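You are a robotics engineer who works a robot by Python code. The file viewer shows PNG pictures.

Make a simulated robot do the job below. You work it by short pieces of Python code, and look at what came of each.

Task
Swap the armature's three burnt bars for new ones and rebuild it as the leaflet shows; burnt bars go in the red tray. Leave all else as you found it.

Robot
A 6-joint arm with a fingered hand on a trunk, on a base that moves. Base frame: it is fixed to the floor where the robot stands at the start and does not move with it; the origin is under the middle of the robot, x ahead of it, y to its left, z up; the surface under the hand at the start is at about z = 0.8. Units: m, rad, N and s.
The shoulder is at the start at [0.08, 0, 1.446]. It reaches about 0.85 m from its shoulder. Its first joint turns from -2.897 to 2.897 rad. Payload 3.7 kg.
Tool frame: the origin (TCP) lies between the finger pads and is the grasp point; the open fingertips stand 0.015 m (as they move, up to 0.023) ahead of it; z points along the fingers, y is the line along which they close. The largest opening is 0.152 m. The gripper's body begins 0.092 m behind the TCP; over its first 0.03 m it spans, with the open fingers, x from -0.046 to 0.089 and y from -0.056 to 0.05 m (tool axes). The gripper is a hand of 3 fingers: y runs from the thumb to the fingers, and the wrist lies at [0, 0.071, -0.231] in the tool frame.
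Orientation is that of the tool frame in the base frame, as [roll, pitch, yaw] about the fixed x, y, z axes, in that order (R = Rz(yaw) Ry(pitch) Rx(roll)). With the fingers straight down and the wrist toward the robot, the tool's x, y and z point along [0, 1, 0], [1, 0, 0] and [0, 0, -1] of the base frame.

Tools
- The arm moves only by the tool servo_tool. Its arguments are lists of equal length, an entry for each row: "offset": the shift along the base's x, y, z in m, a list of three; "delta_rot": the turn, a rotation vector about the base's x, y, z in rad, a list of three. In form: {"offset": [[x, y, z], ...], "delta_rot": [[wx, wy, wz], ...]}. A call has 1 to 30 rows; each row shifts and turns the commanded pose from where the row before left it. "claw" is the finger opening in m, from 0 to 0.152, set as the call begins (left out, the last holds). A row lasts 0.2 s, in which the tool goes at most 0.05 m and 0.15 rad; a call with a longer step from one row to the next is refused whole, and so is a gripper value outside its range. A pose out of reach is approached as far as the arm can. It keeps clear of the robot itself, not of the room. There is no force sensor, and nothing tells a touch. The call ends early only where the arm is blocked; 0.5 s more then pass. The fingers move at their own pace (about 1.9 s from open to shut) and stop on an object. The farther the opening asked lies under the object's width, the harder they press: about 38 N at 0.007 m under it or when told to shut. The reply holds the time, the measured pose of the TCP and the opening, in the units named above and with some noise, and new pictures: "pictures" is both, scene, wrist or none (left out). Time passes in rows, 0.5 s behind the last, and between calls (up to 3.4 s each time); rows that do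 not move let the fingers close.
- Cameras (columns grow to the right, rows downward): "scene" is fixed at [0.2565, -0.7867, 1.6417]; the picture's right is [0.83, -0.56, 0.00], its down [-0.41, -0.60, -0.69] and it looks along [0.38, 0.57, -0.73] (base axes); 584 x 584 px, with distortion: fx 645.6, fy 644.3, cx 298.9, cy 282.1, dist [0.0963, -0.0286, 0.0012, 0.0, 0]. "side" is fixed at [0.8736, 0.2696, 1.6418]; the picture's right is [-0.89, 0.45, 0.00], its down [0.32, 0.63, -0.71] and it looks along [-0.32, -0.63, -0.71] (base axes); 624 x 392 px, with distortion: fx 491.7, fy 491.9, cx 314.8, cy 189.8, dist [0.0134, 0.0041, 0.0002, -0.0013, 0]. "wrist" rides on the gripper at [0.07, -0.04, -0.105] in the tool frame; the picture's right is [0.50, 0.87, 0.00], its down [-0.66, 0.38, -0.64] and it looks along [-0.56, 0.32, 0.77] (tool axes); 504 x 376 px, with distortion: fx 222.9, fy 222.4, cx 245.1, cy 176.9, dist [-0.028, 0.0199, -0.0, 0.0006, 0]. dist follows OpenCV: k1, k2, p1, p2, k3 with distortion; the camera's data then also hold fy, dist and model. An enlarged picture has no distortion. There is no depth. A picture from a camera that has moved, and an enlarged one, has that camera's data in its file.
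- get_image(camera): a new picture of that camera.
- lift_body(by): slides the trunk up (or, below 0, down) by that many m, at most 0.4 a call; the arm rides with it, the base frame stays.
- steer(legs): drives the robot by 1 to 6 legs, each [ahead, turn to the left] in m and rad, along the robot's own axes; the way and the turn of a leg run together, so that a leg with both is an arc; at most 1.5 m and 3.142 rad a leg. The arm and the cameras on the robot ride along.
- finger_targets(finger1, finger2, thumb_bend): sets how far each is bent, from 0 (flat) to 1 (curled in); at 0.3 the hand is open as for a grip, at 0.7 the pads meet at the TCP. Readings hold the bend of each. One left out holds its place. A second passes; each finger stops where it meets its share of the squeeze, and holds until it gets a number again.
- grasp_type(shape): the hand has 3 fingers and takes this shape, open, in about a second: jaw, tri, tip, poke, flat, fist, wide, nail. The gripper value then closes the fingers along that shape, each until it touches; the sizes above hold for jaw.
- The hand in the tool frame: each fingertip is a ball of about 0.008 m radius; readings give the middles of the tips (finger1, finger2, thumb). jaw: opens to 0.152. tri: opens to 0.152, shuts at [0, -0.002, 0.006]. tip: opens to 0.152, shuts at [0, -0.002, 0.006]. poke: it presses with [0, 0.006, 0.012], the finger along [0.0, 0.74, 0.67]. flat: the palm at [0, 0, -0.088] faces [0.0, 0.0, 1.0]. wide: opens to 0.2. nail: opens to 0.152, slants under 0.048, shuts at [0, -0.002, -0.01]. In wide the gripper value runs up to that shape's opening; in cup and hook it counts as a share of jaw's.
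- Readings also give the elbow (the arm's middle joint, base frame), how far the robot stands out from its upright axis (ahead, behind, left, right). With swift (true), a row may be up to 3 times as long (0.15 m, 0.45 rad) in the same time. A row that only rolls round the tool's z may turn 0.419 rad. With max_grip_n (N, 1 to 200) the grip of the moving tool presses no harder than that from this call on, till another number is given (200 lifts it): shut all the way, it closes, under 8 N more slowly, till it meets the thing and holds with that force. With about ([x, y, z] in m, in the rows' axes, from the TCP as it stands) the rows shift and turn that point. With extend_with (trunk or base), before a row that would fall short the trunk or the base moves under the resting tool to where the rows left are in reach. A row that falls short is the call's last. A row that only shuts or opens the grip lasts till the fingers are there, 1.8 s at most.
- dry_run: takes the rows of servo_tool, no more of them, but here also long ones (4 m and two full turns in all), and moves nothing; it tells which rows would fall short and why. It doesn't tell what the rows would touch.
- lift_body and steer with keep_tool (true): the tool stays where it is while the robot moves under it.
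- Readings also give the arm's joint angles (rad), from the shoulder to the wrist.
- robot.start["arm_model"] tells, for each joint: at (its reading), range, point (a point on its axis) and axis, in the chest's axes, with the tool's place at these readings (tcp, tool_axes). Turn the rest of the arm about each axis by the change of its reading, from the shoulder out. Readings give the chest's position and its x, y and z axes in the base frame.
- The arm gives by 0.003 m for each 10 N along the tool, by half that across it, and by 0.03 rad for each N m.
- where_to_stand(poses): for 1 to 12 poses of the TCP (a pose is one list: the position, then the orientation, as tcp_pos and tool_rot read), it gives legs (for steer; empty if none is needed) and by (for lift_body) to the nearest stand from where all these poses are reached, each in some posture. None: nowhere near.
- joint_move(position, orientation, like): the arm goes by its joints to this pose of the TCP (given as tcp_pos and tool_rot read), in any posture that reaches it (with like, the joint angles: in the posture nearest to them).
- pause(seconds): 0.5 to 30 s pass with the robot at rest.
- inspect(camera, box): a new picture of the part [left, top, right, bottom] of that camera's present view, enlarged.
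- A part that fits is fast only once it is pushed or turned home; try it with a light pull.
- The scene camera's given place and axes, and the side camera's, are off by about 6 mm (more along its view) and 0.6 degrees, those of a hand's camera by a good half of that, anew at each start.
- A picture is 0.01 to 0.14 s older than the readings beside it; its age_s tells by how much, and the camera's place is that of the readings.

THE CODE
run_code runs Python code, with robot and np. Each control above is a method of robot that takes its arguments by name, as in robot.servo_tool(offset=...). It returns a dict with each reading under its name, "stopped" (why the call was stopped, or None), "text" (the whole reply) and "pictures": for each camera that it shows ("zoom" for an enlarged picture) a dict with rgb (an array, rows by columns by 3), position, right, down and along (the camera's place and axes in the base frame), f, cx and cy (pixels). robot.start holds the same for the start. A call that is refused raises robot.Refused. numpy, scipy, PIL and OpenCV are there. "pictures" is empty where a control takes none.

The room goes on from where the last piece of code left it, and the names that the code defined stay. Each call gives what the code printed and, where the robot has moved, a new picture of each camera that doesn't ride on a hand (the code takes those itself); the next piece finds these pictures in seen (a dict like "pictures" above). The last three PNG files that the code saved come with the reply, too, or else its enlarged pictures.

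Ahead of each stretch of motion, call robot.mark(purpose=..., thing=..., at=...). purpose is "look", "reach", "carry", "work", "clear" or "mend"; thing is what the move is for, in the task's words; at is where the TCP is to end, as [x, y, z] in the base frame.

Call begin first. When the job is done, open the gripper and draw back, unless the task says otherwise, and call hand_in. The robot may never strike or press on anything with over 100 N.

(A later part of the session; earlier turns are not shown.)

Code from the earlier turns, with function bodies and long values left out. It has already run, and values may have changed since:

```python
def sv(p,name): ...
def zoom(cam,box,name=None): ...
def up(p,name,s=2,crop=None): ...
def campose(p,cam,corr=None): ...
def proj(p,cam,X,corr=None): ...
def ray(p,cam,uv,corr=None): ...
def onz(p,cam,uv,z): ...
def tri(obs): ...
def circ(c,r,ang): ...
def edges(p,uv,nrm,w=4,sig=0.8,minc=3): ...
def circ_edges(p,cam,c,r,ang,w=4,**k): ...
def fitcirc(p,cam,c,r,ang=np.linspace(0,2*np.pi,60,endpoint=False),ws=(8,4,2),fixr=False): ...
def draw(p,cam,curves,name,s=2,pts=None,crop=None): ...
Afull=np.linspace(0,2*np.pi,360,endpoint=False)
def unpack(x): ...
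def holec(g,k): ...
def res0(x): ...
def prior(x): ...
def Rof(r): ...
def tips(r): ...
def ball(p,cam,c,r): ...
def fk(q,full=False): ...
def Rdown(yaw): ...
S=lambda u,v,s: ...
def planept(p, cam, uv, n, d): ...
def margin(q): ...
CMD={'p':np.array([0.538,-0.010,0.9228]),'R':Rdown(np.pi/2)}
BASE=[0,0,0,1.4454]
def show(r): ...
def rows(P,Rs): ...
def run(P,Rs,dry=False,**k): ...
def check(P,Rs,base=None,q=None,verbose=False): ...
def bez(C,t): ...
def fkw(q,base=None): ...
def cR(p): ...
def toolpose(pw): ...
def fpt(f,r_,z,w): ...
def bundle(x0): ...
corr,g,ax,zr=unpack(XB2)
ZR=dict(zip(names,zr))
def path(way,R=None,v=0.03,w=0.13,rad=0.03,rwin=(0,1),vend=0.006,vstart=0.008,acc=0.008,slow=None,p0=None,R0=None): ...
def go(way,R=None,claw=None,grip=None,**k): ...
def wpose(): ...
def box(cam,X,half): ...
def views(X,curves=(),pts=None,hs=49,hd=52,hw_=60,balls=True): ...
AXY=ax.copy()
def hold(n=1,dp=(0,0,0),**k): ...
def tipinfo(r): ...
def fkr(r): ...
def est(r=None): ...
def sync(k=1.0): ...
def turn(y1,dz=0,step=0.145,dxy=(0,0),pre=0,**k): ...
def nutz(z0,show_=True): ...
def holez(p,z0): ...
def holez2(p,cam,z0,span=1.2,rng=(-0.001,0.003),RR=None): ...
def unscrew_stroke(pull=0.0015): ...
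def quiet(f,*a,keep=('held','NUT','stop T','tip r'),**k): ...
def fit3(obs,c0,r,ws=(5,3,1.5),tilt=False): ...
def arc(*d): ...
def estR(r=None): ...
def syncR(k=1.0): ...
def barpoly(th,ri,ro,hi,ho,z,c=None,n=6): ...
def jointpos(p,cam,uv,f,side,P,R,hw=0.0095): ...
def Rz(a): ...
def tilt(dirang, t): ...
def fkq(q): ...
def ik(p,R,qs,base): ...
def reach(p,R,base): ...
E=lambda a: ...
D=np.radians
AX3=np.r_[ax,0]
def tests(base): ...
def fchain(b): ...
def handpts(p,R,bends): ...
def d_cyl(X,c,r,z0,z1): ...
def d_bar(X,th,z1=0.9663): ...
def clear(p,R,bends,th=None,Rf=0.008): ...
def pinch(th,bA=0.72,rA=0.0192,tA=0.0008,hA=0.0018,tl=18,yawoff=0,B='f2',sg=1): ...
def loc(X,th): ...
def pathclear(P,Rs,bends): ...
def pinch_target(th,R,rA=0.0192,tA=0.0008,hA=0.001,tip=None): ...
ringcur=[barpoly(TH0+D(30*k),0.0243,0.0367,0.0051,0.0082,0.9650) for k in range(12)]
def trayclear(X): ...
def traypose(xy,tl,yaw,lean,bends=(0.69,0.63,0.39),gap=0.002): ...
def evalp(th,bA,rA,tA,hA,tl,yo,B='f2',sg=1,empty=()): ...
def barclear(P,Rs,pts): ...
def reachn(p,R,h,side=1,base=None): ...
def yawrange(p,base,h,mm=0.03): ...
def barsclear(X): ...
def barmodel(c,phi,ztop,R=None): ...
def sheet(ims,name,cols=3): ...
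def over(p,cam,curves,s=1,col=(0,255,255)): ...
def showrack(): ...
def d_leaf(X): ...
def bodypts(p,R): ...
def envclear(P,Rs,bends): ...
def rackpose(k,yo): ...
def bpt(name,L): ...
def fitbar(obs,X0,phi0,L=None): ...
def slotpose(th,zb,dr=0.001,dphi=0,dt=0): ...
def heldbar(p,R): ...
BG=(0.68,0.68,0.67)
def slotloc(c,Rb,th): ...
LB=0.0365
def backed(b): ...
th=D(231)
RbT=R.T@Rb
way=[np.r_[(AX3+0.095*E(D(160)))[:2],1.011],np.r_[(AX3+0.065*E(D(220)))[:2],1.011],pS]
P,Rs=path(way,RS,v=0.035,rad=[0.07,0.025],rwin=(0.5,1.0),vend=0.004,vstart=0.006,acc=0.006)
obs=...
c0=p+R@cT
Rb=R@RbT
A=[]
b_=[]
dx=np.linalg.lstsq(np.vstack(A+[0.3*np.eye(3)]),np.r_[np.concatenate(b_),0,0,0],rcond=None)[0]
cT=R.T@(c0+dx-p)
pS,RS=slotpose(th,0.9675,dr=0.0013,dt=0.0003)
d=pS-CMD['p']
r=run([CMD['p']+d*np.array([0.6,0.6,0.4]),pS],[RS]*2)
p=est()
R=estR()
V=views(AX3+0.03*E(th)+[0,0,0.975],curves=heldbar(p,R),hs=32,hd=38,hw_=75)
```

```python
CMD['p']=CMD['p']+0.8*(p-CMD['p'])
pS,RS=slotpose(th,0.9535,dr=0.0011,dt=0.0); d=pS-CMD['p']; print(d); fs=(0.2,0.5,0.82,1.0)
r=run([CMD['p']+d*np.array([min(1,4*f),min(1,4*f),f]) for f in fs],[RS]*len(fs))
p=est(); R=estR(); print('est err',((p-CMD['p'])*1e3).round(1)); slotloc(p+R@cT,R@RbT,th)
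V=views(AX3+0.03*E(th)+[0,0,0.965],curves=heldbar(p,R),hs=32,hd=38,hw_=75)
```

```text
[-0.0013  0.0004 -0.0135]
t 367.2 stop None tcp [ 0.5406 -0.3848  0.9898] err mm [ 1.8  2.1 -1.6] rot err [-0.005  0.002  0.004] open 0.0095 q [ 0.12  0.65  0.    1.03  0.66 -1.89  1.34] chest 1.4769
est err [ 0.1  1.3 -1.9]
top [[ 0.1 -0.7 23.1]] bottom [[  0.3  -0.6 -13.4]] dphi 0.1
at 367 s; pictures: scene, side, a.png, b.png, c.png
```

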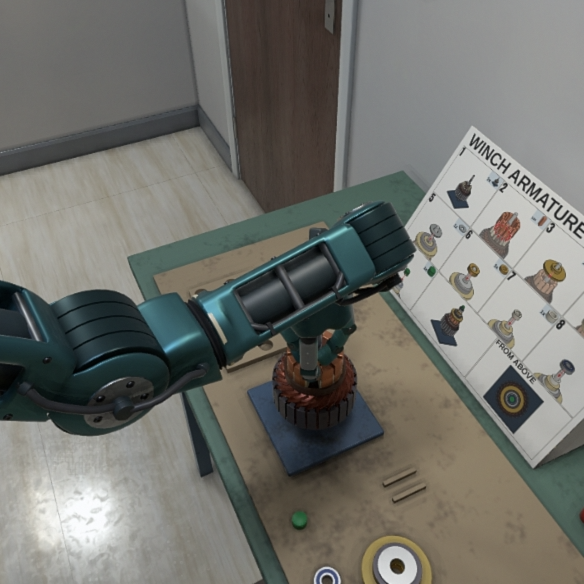

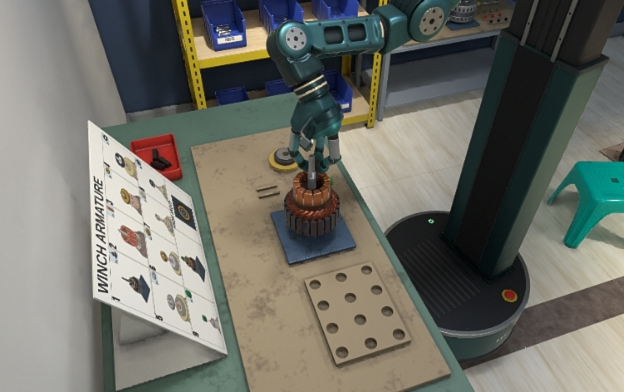

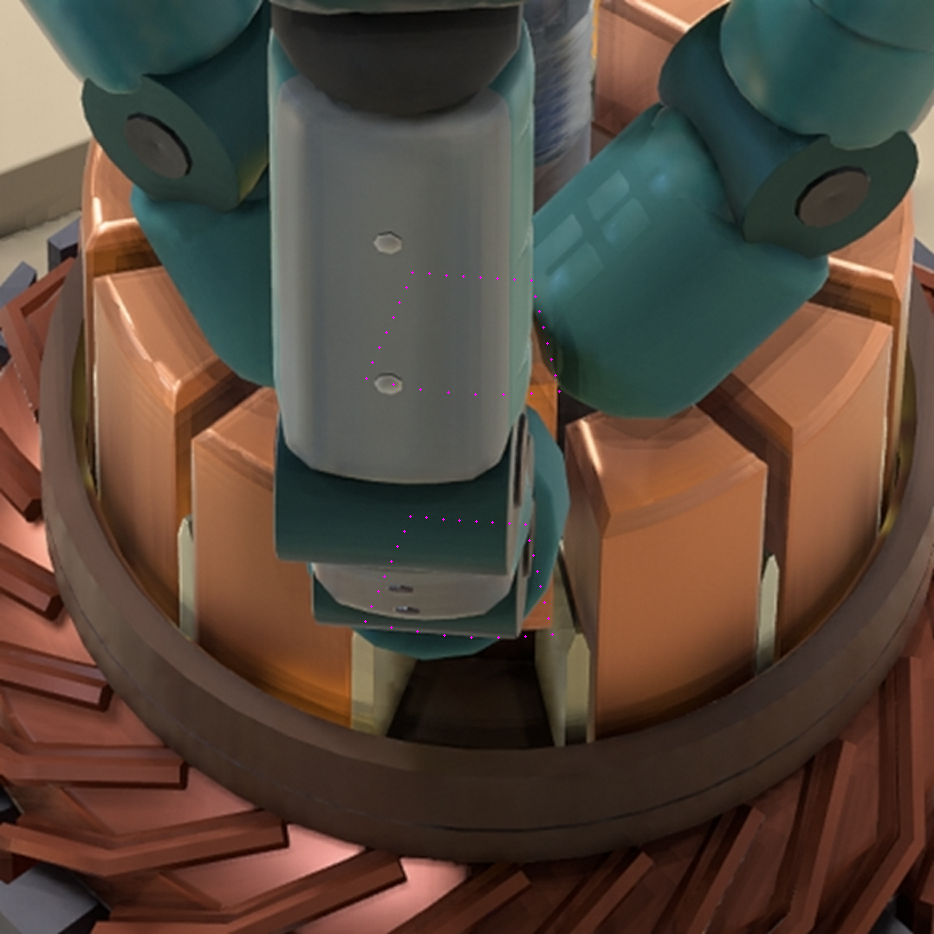

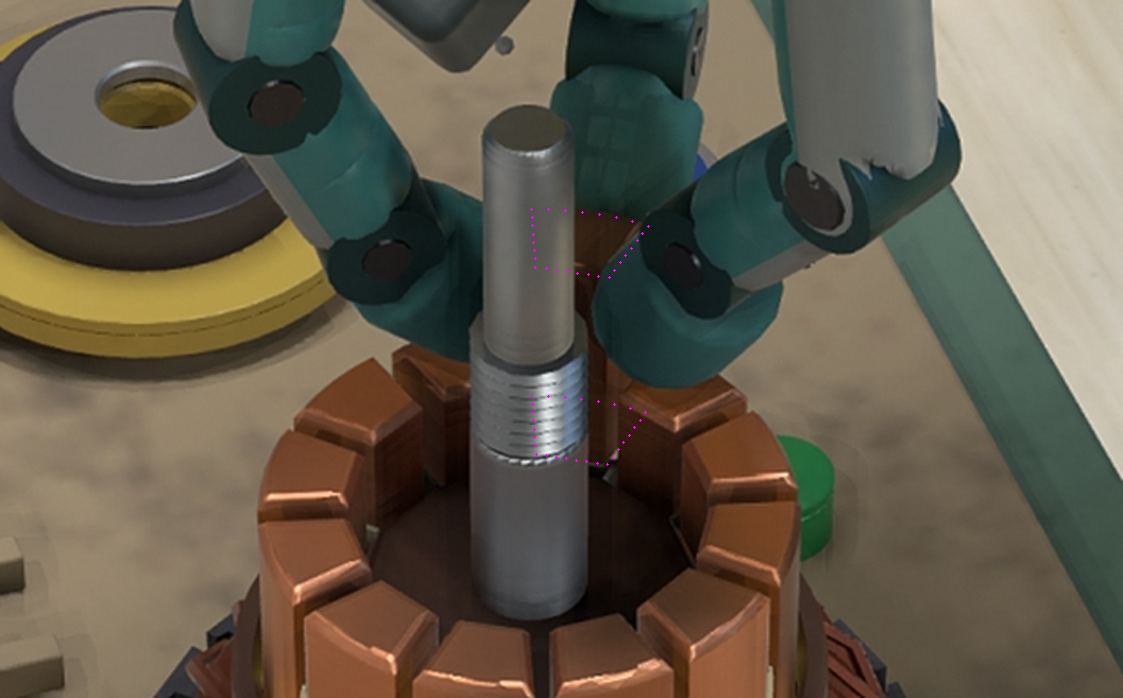

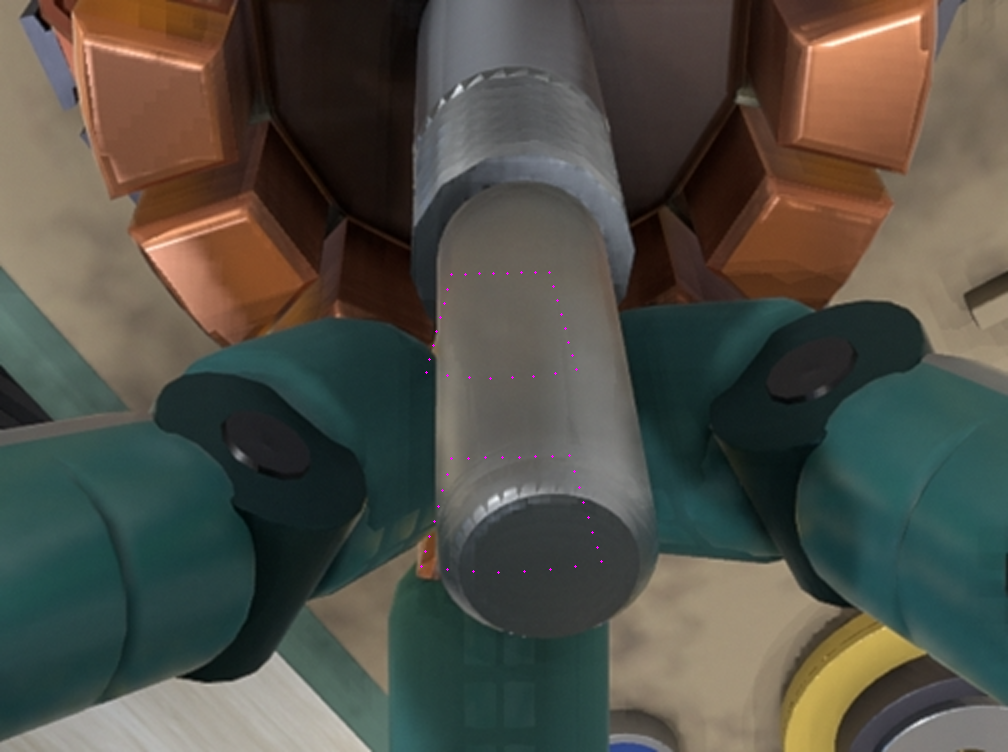

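```python
CMD['p']=CMD['p']+0.7*(p-CMD['p'])
pS,RS=slotpose(th,0.943,dr=0.0011,dt=0.0001); pS[2]=0.9812; d=pS-CMD['p']; print(d); fs=(0.05,0.3,0.6,0.85,1.0)
r=run([CMD['p']+d*np.array([1,1,f]) for f in fs],[RS]*len(fs)); tipinfo(r)
p=est(); R=estR(); print('est err',((p-CMD['p'])*1e3).round(1)); slotloc(p+R@cT,R@RbT,th)
V=views(AX3+0.03*E(th)+[0,0,0.96],curves=heldbar(p,R),hs=32,hd=38,hw_=75)
```

```text
[ 0.     -0.001  -0.0088]
t 368.7 stop None tcp [ 0.5399 -0.3873  0.9806] err mm [ 1.  -0.3 -0.6] rot err [-0.006 -0.001  0.   ] open 0.009 q [ 0.12  0.65  0.    1.    0.66 -1.87  1.31] chest 1.4769
tip r [13.7 11.4 12.5] z [6.1 5.8 5.8] centre(tool) mm [ 1.4 -0. ] base [1.3 0.5 0. ] dia 9.1 bend [0.67, 0.68, 0.67]
est err [ 0.  -0.4  0.4]
top [[ 1.4  0.4 15.2]] bottom [[  1.5   0.5 -21.3]] dphi 0.0
at 369 s; pictures: scene, side, a.png, b.png, c.png
```

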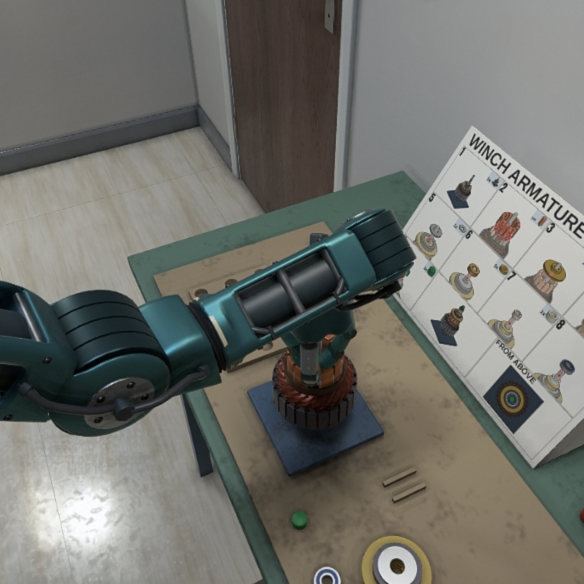

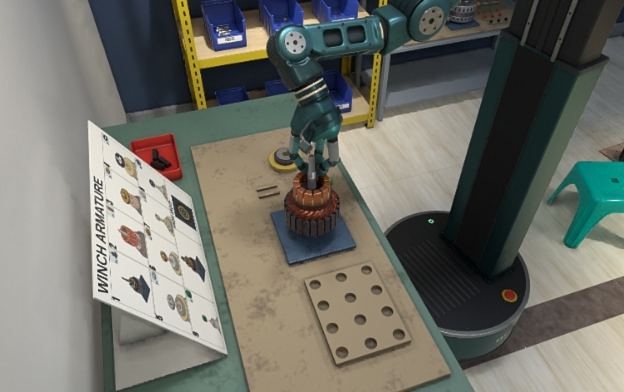

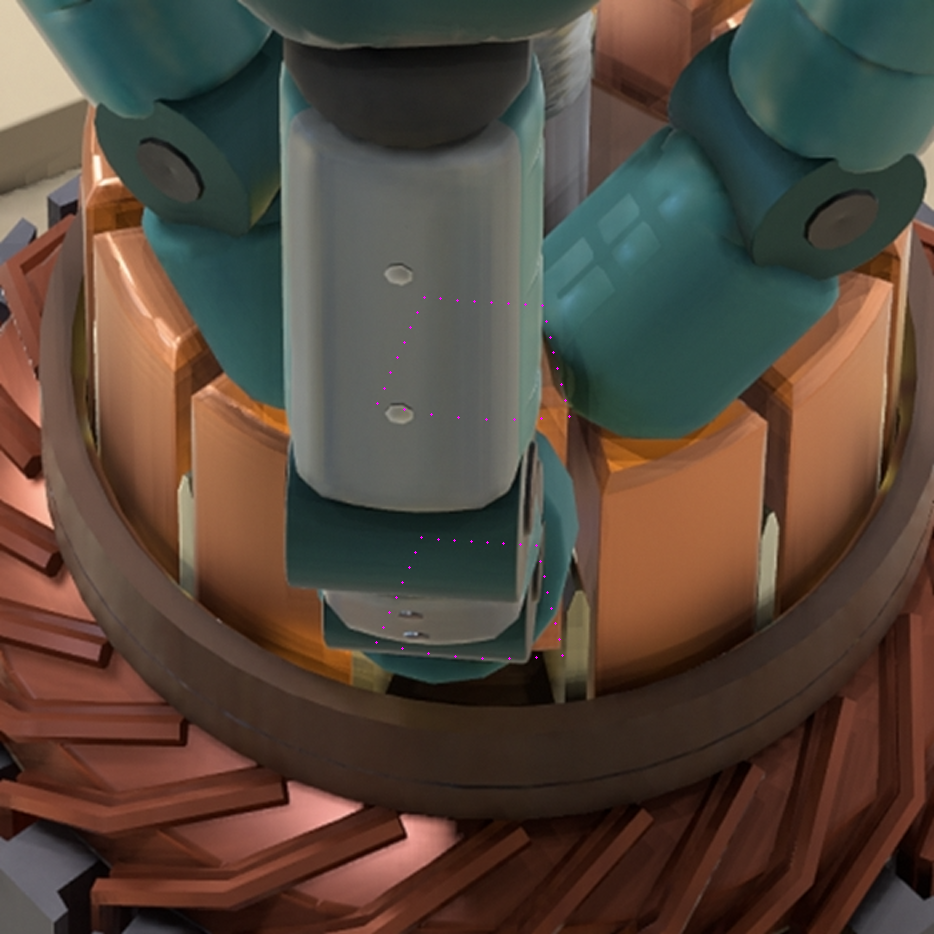

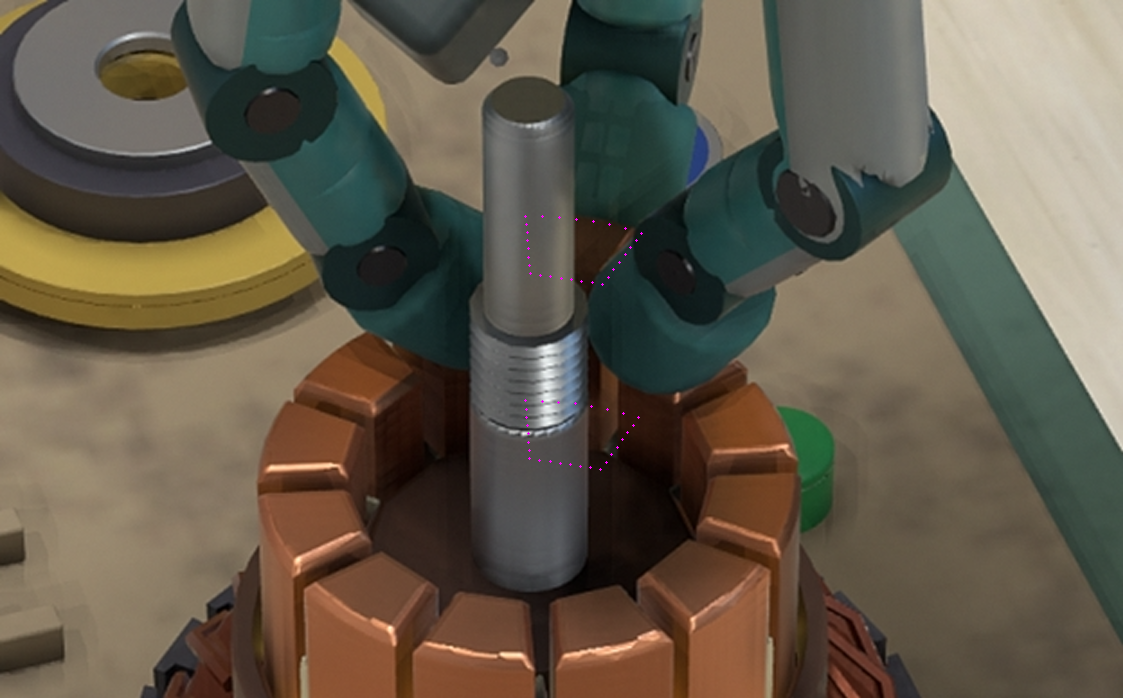

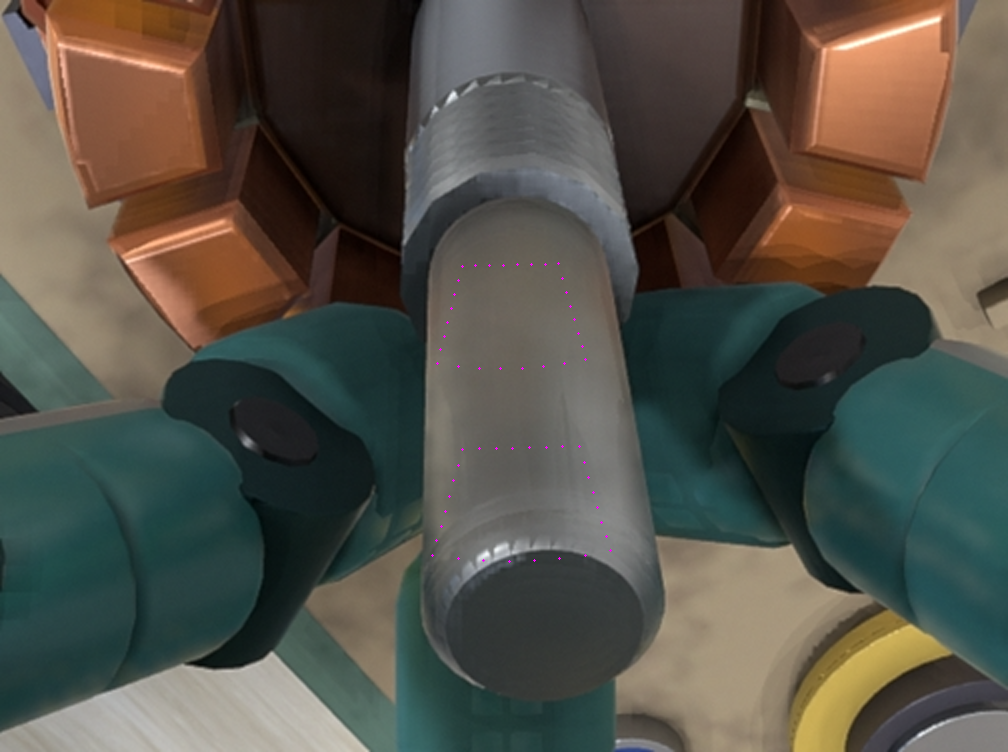

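```python
robot.mark(purpose='clear',thing='new bar',at=CMD['p'].round(4).tolist())
r=hold(2,max_grip_n=2); tipinfo(r)
r=hold(1,claw=0.021); tipinfo(r)
z=zoom('scene',box('scene',AX3+0.03*E(th)+[0,0,0.96],32)); draw(z,'scene',ringcur,'a.png',1.4)
print(ZR)
SK=np.array([0.5155,-0.5995])
def stackcur(c,z0):
    return [circ(np.r_[c,z0],0.0415),circ(np.r_[c,z0+0.9808-0.9695],0.029),circ(np.r_[c,z0+0.9843-0.9695],0.023)]
```

```text
t 369.6 stop None tcp [ 0.5398 -0.3873  0.9807] err mm [ 0.9 -0.3 -0.5] rot err [-0.003  0.001  0.001] open 0.0102 q [ 0.12  0.65  0.    1.    0.66 -1.87  1.31] chest 1.4769
tip r [13.7 12.6 13.3] z [6.1 7.2 6.2] centre(tool) mm [ 0.6 -0.1] base [0.6 0.3 0. ] dia 10.4 bend [0.67, 0.68, 0.67]
t 370.8 stop None tcp [ 0.54   -0.3868  0.9812] err mm [1.1 0.2 0. ] rot err [-0.004 -0.002  0.   ] open 0.0201 q [ 0.12  0.65  0.    1.    0.66 -1.87  1.31] chest 1.4769
tip r [20.6 18.3 18.9] z [6.7 7.1 5.8] centre(tool) mm [1.3 0.3] base [1.3 0.1 0. ] dia 22.5 bend [0.64, 0.65, 0.64]
{'cap_b': array([1.0232, 0.0096]), 'brg_t': array([1.0186, 0.0157]), 'brg_b': array([1.0094, 0.016 ]), 'slv_b': array([0.9969, 0.0109]), 'nut_t': array([0.9952, 0.0168]), 'nut_b': array([0.985, 0.017]), 'wsh_t': array([0.9843, 0.0228]), 'wsh_b': array([0.9811, 0.023 ]), 'rng_t': array([0.9808, 0.0289]), 'rng_b': array([0.9702, 0.0289]), 'yel_t': array([0.9695, 0.0413]), 'yel_b': array([0.9619, 0.0415])}
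at 371 s; pictures: scene, side, a.png
```

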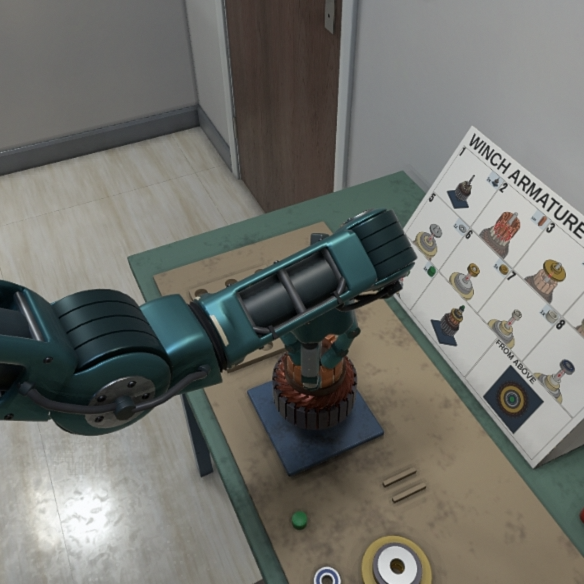

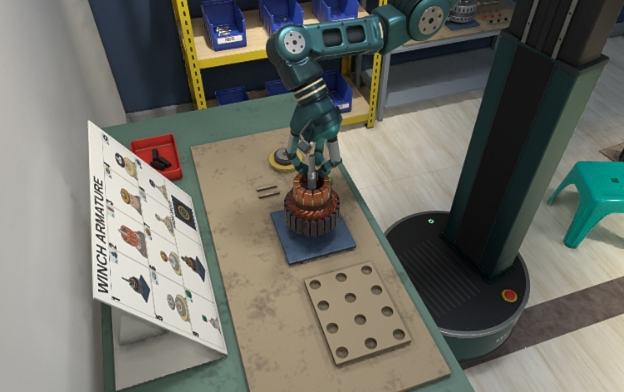

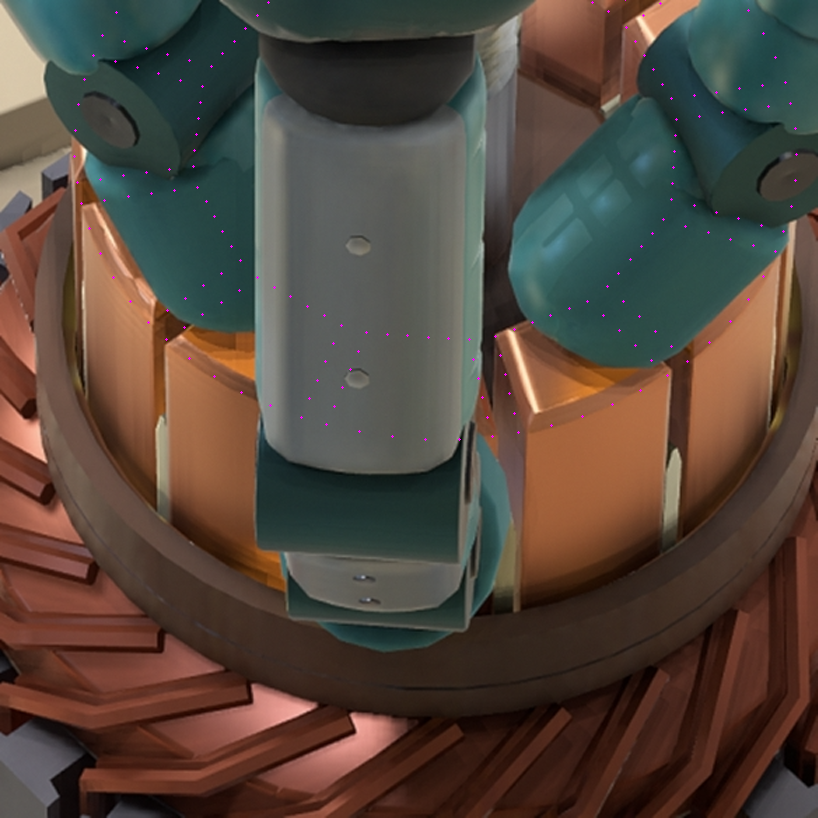

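```python
CMD['p']=CMD['p']+0.5*(est()-CMD['p']); syncR(0.6)
pK=np.r_[SK,0.8287]
for yw in (-60,-45,-30,-15,0): print(yw,reachn(pK,Rdown(D(yw)),BASE[3]),[reachn(np.r_[AXY[:2],z],Rdown(D(yw)),BASE[3]) for z in (0.97,1.05)])
RK=Rdown(D(-30)); p0=CMD['p'].copy()
way=[p0+[0,0,0.016]+0.012*E(th),p0+[0,0,0.022]+0.07*E(D(250)),pK+[0,0.0,0.10],pK+[0,0,0.035]]
P,Rs=path(way,RK,v=0.04,rad=[0.012,0.05,0.06],rwin=(0.1,0.85),vend=0.006); check(P,Rs)
for i,(a,b) in enumerate(zip(P,Rs)):
    bb=0.645-min(1,(i+1)*0.2/1.9)*0.40; bb=max(bb,0.44)
    print(a.round(3),round(bb,2),{k:float(v) for k,v in clear(a,b,(bb,)*3).items() if k!='palm'})
```

```text
syncR [-0.0035  0.0004  0.0007]
-60 x [(0.34, 7, 2.66), (0.26, 7, 2.74)]
-45 x [(0.64, 7, 2.36), (0.52, 7, 2.49)]
-30 x [(0.66, 6, 2.09), (0.43, 6, 2.24)]
-15 x [(0.54, 6, 1.83), (0.31, 6, 2.01)]
0 x [(0.42, 6, 1.59), (0.19, 6, 1.78)]
rows 13 min margin 0.021 joint 6 row 2, max err 0.0048, min elbow 0.27 end q [ 0.58  0.95  0.    0.27  0.84 -1.    1.06]
[ 0.535 -0.392  0.99 ] 0.6 {'f1 shaft': 18.6, 'f1 ring': 10.1, 'f2 shaft': 50.7, 'f2 ring': 26.6, 'th shaft': 19.2, 'th ring': 9.3}
[ 0.529 -0.406  0.998] 0.56 {'f1 shaft': 34.0, 'f1 ring': 21.6, 'f2 shaft': 73.5, 'f2 ring': 50.6, 'th shaft': 29.2, 'th ring': 18.7}
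[ 0.522 -0.43   1.001] 0.52 {'f1 shaft': 61.7, 'f1 ring': 42.0, 'f2 shaft': 104.3, 'f2 ring': 78.5, 'th shaft': 40.6, 'th ring': 26.2}
[ 0.517 -0.459  0.996] 0.48 {'f1 shaft': 98.3, 'f1 ring': 71.7, 'f2 shaft': 137.8, 'f2 ring': 101.1, 'th shaft': 50.3, 'th ring': 32.4}
[ 0.515 -0.484  0.987] 0.44 {'f1 shaft': 132.1, 'f1 ring': 91.5, 'f2 shaft': 155.4, 'f2 ring': 119.5, 'th shaft': 57.9, 'th ring': 37.1}
[ 0.515 -0.506  0.976] 0.44 {'f1 shaft': 156.6, 'f1 ring': 112.3, 'f2 shaft': 168.3, 'f2 ring': 130.5, 'th shaft': 71.6, 'th ring': 43.1}
[ 0.515 -0.528  0.965] 0.44 {'f1 shaft': 178.0, 'f1 ring': 135.6, 'f2 shaft': 182.1, 'f2 ring': 142.0, 'th shaft': 89.3, 'th ring': 50.3}
[ 0.515 -0.551  0.953] 0.44 {'f1 shaft': 201.4, 'f1 ring': 161.4, 'f2 shaft': 197.8, 'f2 ring': 155.2, 'th shaft': 111.3, 'th ring': 65.8}
[ 0.515 -0.575  0.935] 0.44 {'f1 shaft': 226.0, 'f1 ring': 188.6, 'f2 shaft': 214.8, 'f2 ring': 169.7, 'th shaft': 136.4, 'th ring': 83.7}
[ 0.515 -0.591  0.91 ] 0.44 {'f1 shaft': 243.1, 'f1 ring': 206.3, 'f2 shaft': 226.6, 'f2 ring': 180.2, 'th shaft': 155.1, 'th ring': 100.3}
[ 0.515 -0.598  0.889] 0.44 {'f1 shaft': 248.9, 'f1 ring': 204.6, 'f2 shaft': 231.6, 'f2 ring': 185.8, 'th shaft': 161.9, 'th ring': 106.9}
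[ 0.515 -0.599  0.873] 0.44 {'f1 shaft': 250.4, 'f1 ring': 201.6, 'f2 shaft': 233.0, 'f2 ring': 184.1, 'th shaft': 163.4, 'th ring': 108.4}
[ 0.516 -0.6    0.864] 0.44 {'f1 shaft': 250.5, 'f1 ring': 199.8, 'f2 shaft': 233.2, 'f2 ring': 182.6, 'th shaft': 163.6, 'th ring': 108.6}
at 371 s; pictures: none, as the robot has not moved
```

```python
for yw in (-105,-100,-95,-90,-80): 
    m=reach(pK,Rdown(D(yw)),BASE); print(yw,round(m[0],2),m[1].round(2))
RK=Rdown(D(-96))
way=[p0+[0,0,0.016]+0.012*E(th),p0+[0,0,0.02]+0.07*E(D(250)),pK+[0,0.0,0.10],pK+[0,0,0.03]]
P,Rs=path(way,RK,v=0.04,rad=[0.012,0.05,0.06],rwin=(0.06,0.92),vend=0.006); check(P,Rs)
for i,(a,b) in enumerate(zip(P,Rs)):
    bb=0.645-min(1,(i+1)*0.2/1.9)*0.40; bb=max(bb,0.44)
    print(a.round(3),round(bb,2),{k:float(v) for k,v in clear(a,b,(bb,)*3).items() if k!='palm'})
o_,w_=rows(P,Rs); print(robot.dry_run(offset=o_+[[0,0,-0.03]],delta_rot=w_+[[0,0,0]])['text'][:600])
```

```text
-105 0.06 [ 0.45  0.46  0.    0.74  0.14 -0.51  2.94]
-100 0.25 [ 0.47  0.46  0.    0.73  0.27 -0.52  2.75]
-95 0.27 [ 0.48  0.47  0.    0.72  0.38 -0.55  2.57]
-90 0.25 [ 0.49  0.48  0.    0.7   0.49 -0.58  2.4 ]
-80 0.18 [ 0.52  0.52  0.    0.63  0.65 -0.65  2.11]
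rows 20 min margin 0.064 joint 6 row 1, max err 0.0000, min elbow 0.96 end q [ 0.48  0.41  0.    0.96  0.28 -0.71  2.7 ]
[ 0.535 -0.393  0.99 ] 0.6 {'f1 shaft': 18.8, 'f1 ring': 10.4, 'f2 shaft': 50.9, 'f2 ring': 26.9, 'th shaft': 19.3, 'th ring': 9.5}
[ 0.528 -0.407  0.998] 0.56 {'f1 shaft': 36.8, 'f1 ring': 22.7, 'f2 shaft': 74.3, 'f2 ring': 51.3, 'th shaft': 27.8, 'th ring': 18.1}
[ 0.523 -0.427  0.999] 0.52 {'f1 shaft': 63.7, 'f1 ring': 43.0, 'f2 shaft': 100.8, 'f2 ring': 75.3, 'th shaft': 33.5, 'th ring': 21.7}
[ 0.519 -0.444  0.998] 0.48 {'f1 shaft': 88.9, 'f1 ring': 65.0, 'f2 shaft': 122.2, 'f2 ring': 89.6, 'th shaft': 34.3, 'th ring': 22.1}
[ 0.517 -0.459  0.995] 0.44 {'f1 shaft': 112.9, 'f1 ring': 80.9, 'f2 shaft': 136.2, 'f2 ring': 101.0, 'th shaft': 34.4, 'th ring': 20.1}
[ 0.516 -0.472  0.99 ] 0.44 {'f1 shaft': 131.8, 'f1 ring': 93.2, 'f2 shaft': 142.5, 'f2 ring': 105.2, 'th shaft': 38.9, 'th ring': 22.6}
[ 0.515 -0.484  0.985] 0.44 {'f1 shaft': 145.6, 'f1 ring': 106.0, 'f2 shaft': 147.6, 'f2 ring': 108.1, 'th shaft': 47.5, 'th ring': 28.9}
[ 0.515 -0.496  0.98 ] 0.44 {'f1 shaft': 157.4, 'f1 ring': 118.8, 'f2 shaft': 152.0, 'f2 ring': 109.9, 'th shaft': 59.2, 'th ring': 37.7}
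[ 0.515 -0.507  0.974] 0.44 {'f1 shaft': 168.7, 'f1 ring': 131.7, 'f2 shaft': 156.0, 'f2 ring': 111.1, 'th shaft': 72.9, 'th ring': 42.8}
[ 0.515 -0.518  0.969] 0.44 {'f1 shaft': 180.0, 'f1 ring': 144.5, 'f2 shaft': 160.0, 'f2 ring': 112.2, 'th shaft': 88.3, 'th ring': 50.2}
[ 0.515 -0.53   0.963] 0.44 {'f1 shaft': 191.4, 'f1 ring': 157.2, 'f2 shaft': 163.9, 'f2 ring': 113.2, 'th shaft': 105.0, 'th ring': 61.6}
[ 0.515 -0.541  0.958] 0.44 {'f1 shaft': 202.8, 'f1 ring': 169.7, 'f2 shaft': 167.7, 'f2 ring': 114.6, 'th shaft': 122.9, 'th ring': 75.8}
[ 0.515 -0.553  0.952] 0.44 {'f1 shaft': 214.1, 'f1 ring': 181.9, 'f2 shaft': 170.2, 'f2 ring': 116.3, 'th shaft': 141.5, 'th ring': 91.7}
[ 0.515 -0.564  0.944] 0.44 {'f1 shaft': 225.0, 'f1 ring': 193.4, 'f2 shaft': 171.6, 'f2 ring': 118.3, 'th shaft': 160.6, 'th ring': 108.5}
[ 0.515 -0.575  0.935] 0.44 {'f1 shaft': 235.1, 'f1 ring': 203.9, 'f2 shaft': 172.9, 'f2 ring': 119.4, 'th shaft': 179.5, 'th ring': 125.6}
[ 0.515 -0.585  0.922] 0.44 {'f1 shaft': 244.3, 'f1 ring': 211.6, 'f2 shaft': 174.1, 'f2 ring': 119.4, 'th shaft': 197.6, 'th ring': 142.8}
[ 0.515 -0.593  0.906] 0.44 {'f1 shaft': 250.3, 'f1 ring': 211.4, 'f2 shaft': 174.6, 'f2 ring': 119.7, 'th shaft': 213.6, 'th ring': 158.9}
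[ 0.515 -0.598  0.884] 0.44 {'f1 shaft': 253.8, 'f1 ring': 208.1, 'f2 shaft': 173.6, 'f2 ring': 118.6, 'th shaft': 223.1, 'th ring': 170.6}
[ 0.516 -0.6    0.868] 0.44 {'f1 shaft': 254.8, 'f1 ring': 204.9, 'f2 shaft': 174.2, 'f2 ring': 119.2, 'th shaft': 224.6, 'th ring': 171.7}
[ 0.516 -0.6    0.859] 0.44 {'f1 shaft': 254.8, 'f1 ring': 203.0, 'f2 shaft': 174.2, 'f2 ring': 119.2, 'th shaft': 224.6, 'th ring': 171.1}
every row is in reach
fingertips at the last pose, as now bent (base frame): [[0.505, -0.616, 0.822], [0.509, -0.583, 0.822], [0.535, -0.602, 0.823]]
at 371 s; pictures: scene, side
```

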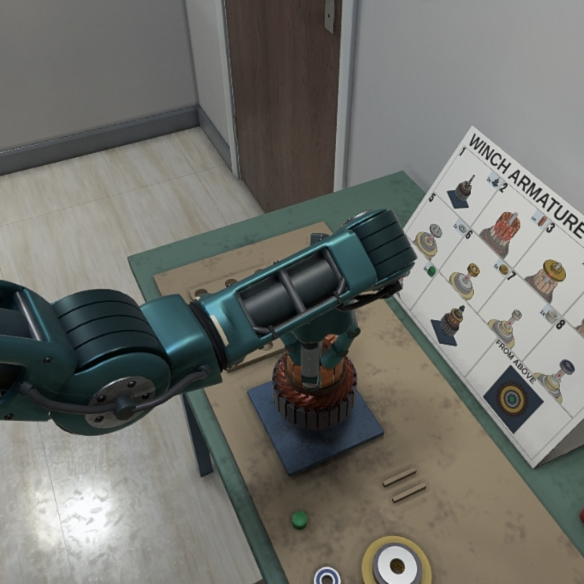

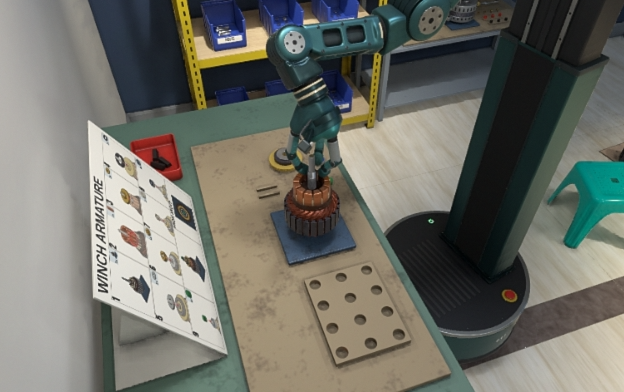

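```python
RK=Rdown(D(-92))
robot.mark(purpose='reach',thing='clamp with ring and washer',at=pK.round(4).tolist())
P,Rs=path(way,RK,v=0.04,rad=[0.012,0.05,0.06],rwin=(0.06,0.92),vend=0.006); check(P,Rs)
r=run(P,Rs,claw=0.102,max_grip_n=20); BASE[3]=r['chest position'][2]; tipinfo(r)
p=est(); R=estR(); print('est err',((p-CMD['p'])*1e3).round(1))
z=zoom('scene',[267,303,365,401]); draw(z,'scene',ringcur,'a.png',1.6)
z=zoom('side',[272,155,352,205]); draw(z,'side',ringcur,'b.png',1.6)
def stackcur(c,z0):
    return [circ(np.r_[c[:2],z0],0.0413,Afull),circ(np.r_[c[:2],z0+0.9808-0.9695],0.0289,Afull),circ(np.r_[c[:2],z0+0.9843-0.9695],0.0228,Afull),circ(np.r_[c[:2],z0+0.9843-0.9695],0.0092,Afull)]
ZW=zoom('wrist',box('wrist',np.r_[SK,0.835],110)); draw(ZW,'wrist',stackcur(SK,0.827),'c.png',2)
```

```text
rows 19 min margin 0.063 joint 6 row 1, max err 0.0000, min elbow 0.95 end q [ 0.49  0.41  0.    0.95  0.36 -0.73  2.58]
t 375.1 stop None tcp [ 0.5162 -0.6008  0.8595] err mm [ 0.7 -1.3  0.8] rot err [0.007 0.001 0.003] open 0.1011 q [ 0.5   0.41  0.    0.95  0.37 -0.74  2.57] chest 1.4769
tip r [58.7 59.  59.3] z [6.2 6.6 6. ] centre(tool) mm [-0.2 -0.3] base [0.3 0.2 0. ] dia 102.0 bend [0.43, 0.43, 0.44]
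est err [ 0.3 -1.   0.4]
at 375 s; pictures: scene, side, a.png, b.png, c.png
```

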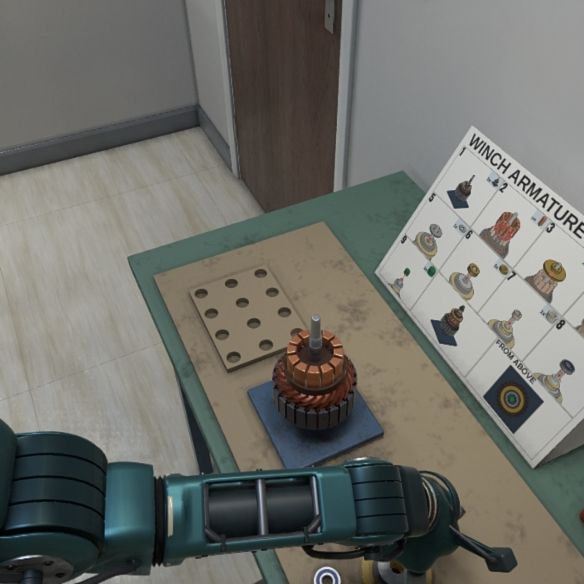

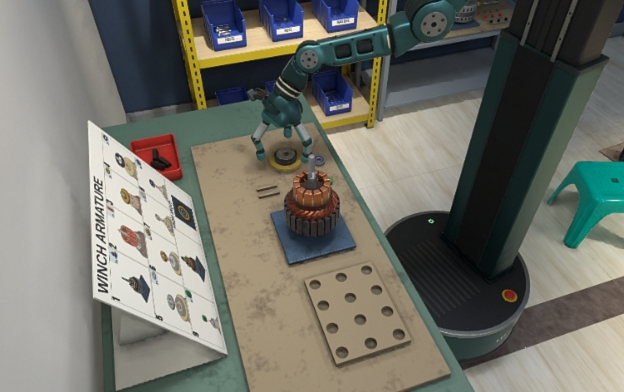

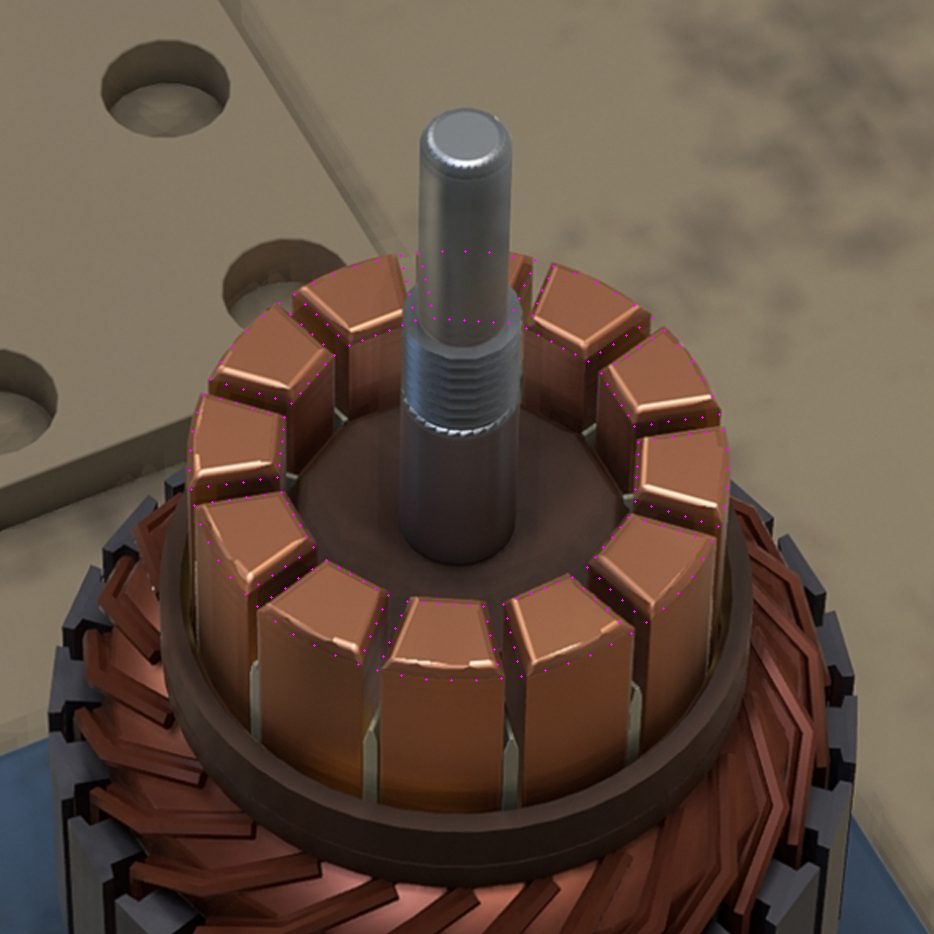

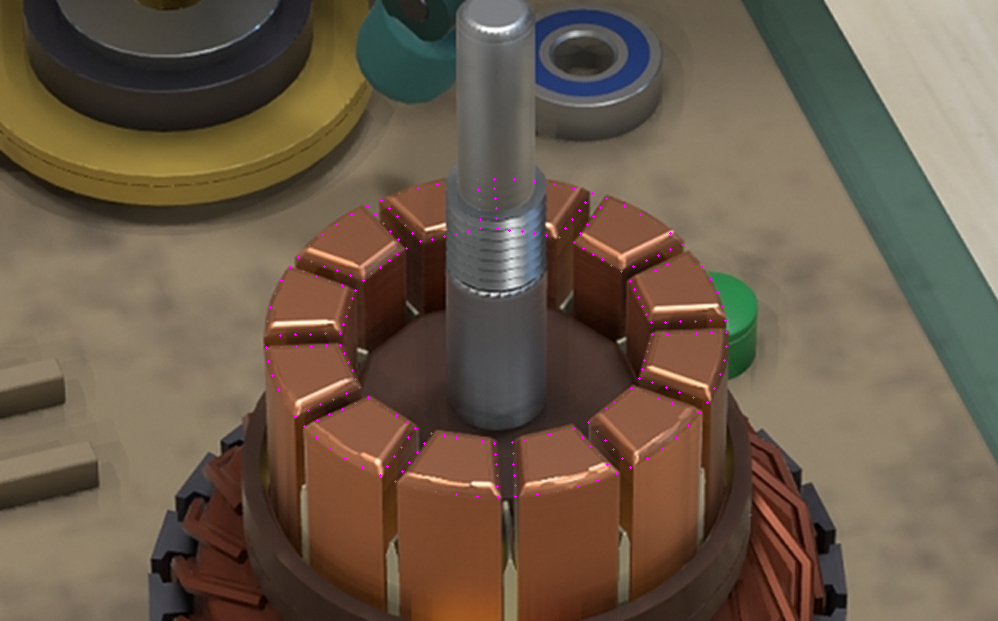

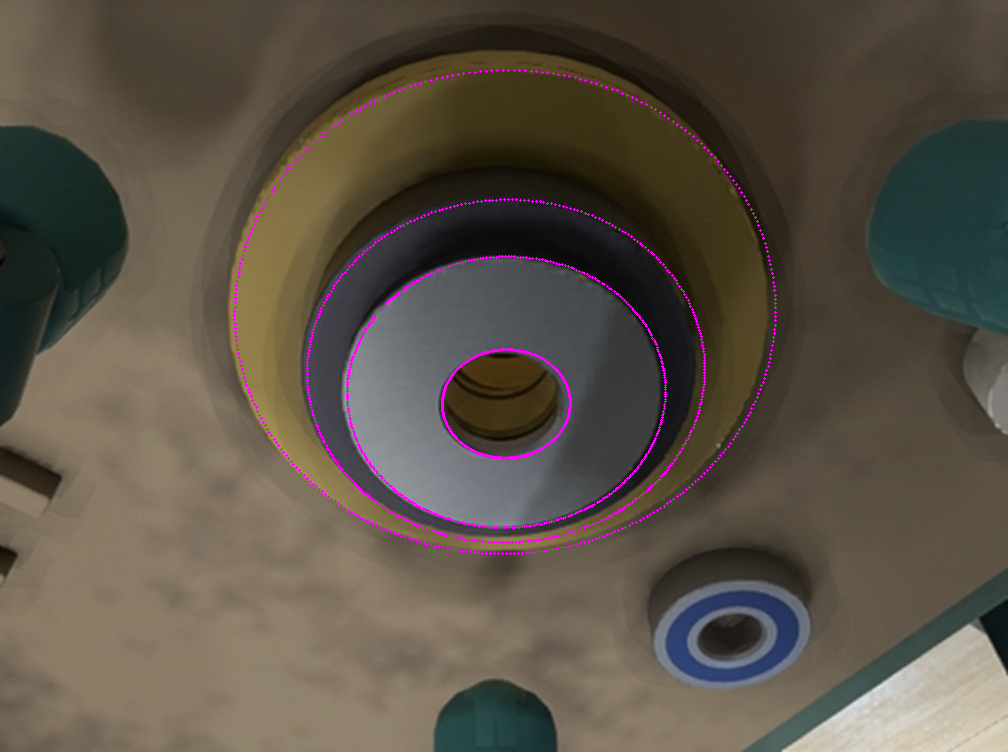

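```python
ZS=zoom('side',box('side',np.r_[SK,0.833],24))
def fitstack(pic,cam,c,z0,angs=None):
    out={}
    for nm,dz,rr in (('yel',0,0.0413),('rng',0.0113,0.0289),('wsh',0.0148,0.0228),('hole',0.0148,0.0092)):
        ang=np.linspace(0,2*np.pi,90,endpoint=False) if angs is None or nm not in angs else np.radians(np.linspace(*angs[nm],50))
        cc,r_,e,n=fitcirc(pic,cam,np.r_[c[:2],z0+dz],rr,ang,ws=(7,4,2)); out[nm]=(cc,r_); print(cam,nm,cc.round(4),round(r_,4),round(e,2),n)
    return out
FW=fitstack(ZW,'wrist',SK+[0.0004,0],0.827,{'yel':(-5,240),'rng':(-5,240)})
FS=fitstack(ZS,'side',SK,0.827,{'yel':(130,360),'rng':(130,360)})
sheet([over(ZW,'wrist',[circ(*v,Afull[::4]) for v in FW.values()],1.8)],'a.png',1)
sheet([over(ZS,'side',[circ(*v,Afull[::4]) for v in FS.values()],1.6)],'b.png',1)
```

```text
wrist yel [ 0.5167 -0.5995  0.827 ] 0.0411 0.14 50
wrist rng [ 0.517  -0.5998  0.8383] 0.0287 0.11 49
wrist wsh [ 0.5161 -0.5993  0.8418] 0.0228 0.11 90
wrist hole [ 0.5161 -0.599   0.8418] 0.0089 0.11 74
side yel [ 0.516  -0.5991  0.827 ] 0.0414 0.18 41
side rng [ 0.5161 -0.5988  0.8383] 0.0289 0.21 50
side wsh [ 0.5154 -0.5991  0.8418] 0.023 0.12 90
side hole [ 0.5152 -0.5995  0.8418] 0.009 0.14 84
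at 375 s; pictures: a.png, b.png
```

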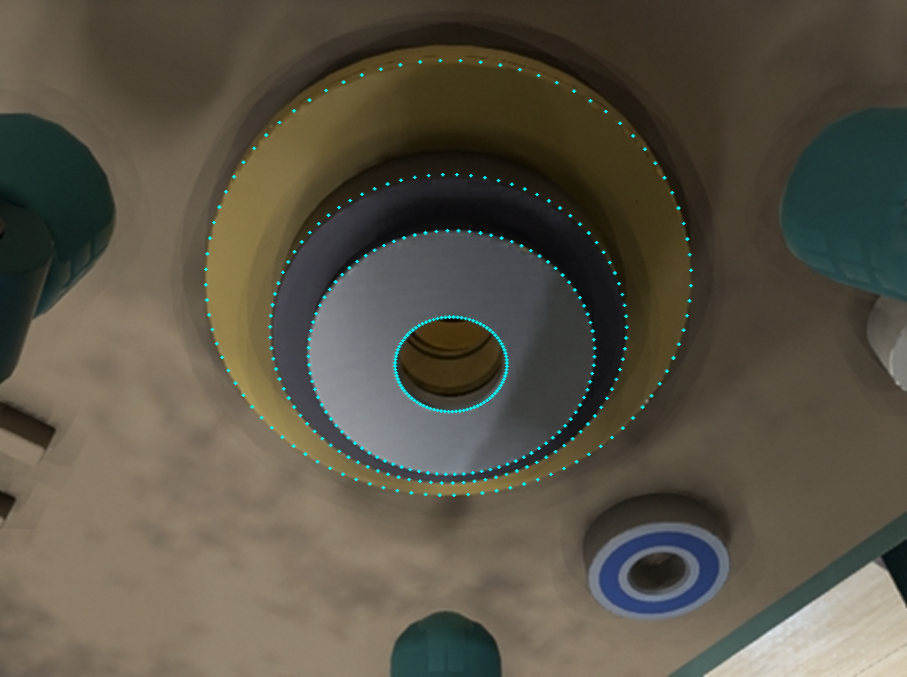

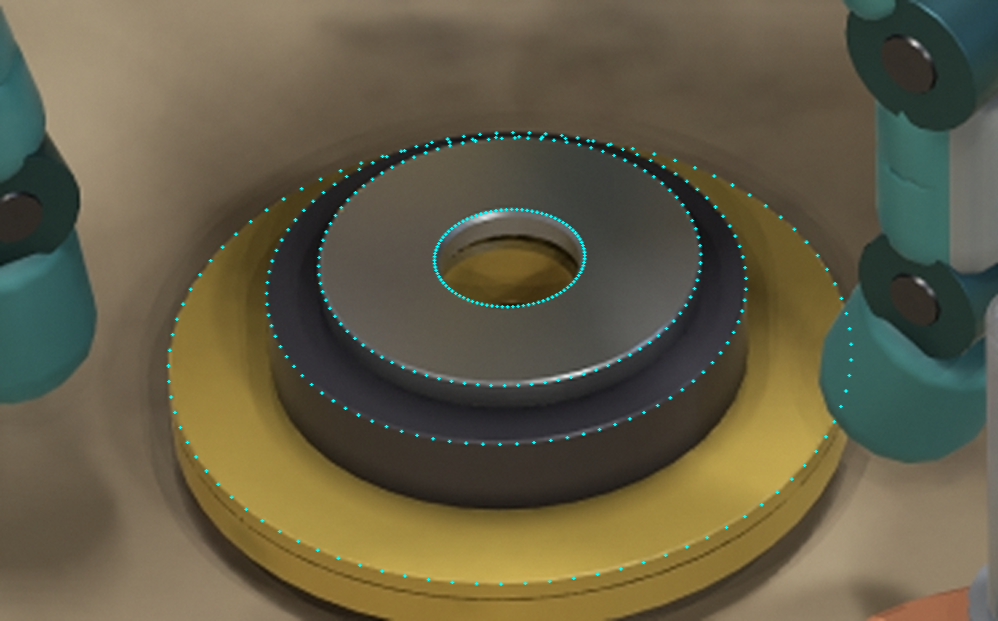

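```python
CMD['p']=CMD['p']+0.5*(p-CMD['p']); syncR(0.5)
SK=np.array([0.5163,-0.5993]); pK=np.r_[SK,0.8288]
r=go([pK],RK,v=0.012,vend=0.003,vstart=0.005)
p=est(); print('est err',((p-CMD['p'])*1e3).round(1))
if p[2]<0.8305:
    r=hold(1,claw=0.0,max_grip_n=20); tipinfo(r)
p=est(); R=estR(); print(p)
ZW=zoom('wrist',box('wrist',np.r_[SK,0.835],130)); draw(ZW,'wrist',stackcur(SK,0.827),'c.png',2)
ZS=zoom('side',box('side',np.r_[SK,0.833],34)); draw(ZS,'side',stackcur(SK,0.827),'b.png',1.6)
```

```text
syncR [0.0035 0.0008 0.0011]
rows 4 min margin 0.442 joint 7 row 0, max err 0.0000, min elbow 0.70 end q [ 0.49  0.48  0.    0.7   0.45 -0.56  2.47]
t 376.3 stop None tcp [ 0.5184 -0.6002  0.8288] err mm [ 2.1 -0.9  0. ] rot err [-0.007 -0.    -0.   ] open 0.1011 q [ 0.49  0.48  0.    0.71  0.44 -0.56  2.47] chest 1.4769
est err [ 0.6 -0.9 -0.4]
t 378.1 stop None tcp [ 0.5182 -0.5998  0.8285] err mm [ 1.9 -0.5 -0.3] rot err [-0.005 -0.001  0.001] open 0.075 q [ 0.49  0.48  0.    0.71  0.44 -0.56  2.47] chest 1.477
tip r [46.8 47.8 44.9] z [6.5 6.2 6. ] centre(tool) mm [-0.5  1.6] base [-1.6  0.6 -0. ] dia 77.0 bend [0.5, 0.5, 0.51]
[ 0.517  -0.6     0.8283]
at 378 s; pictures: scene, side, c.png, b.png
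```

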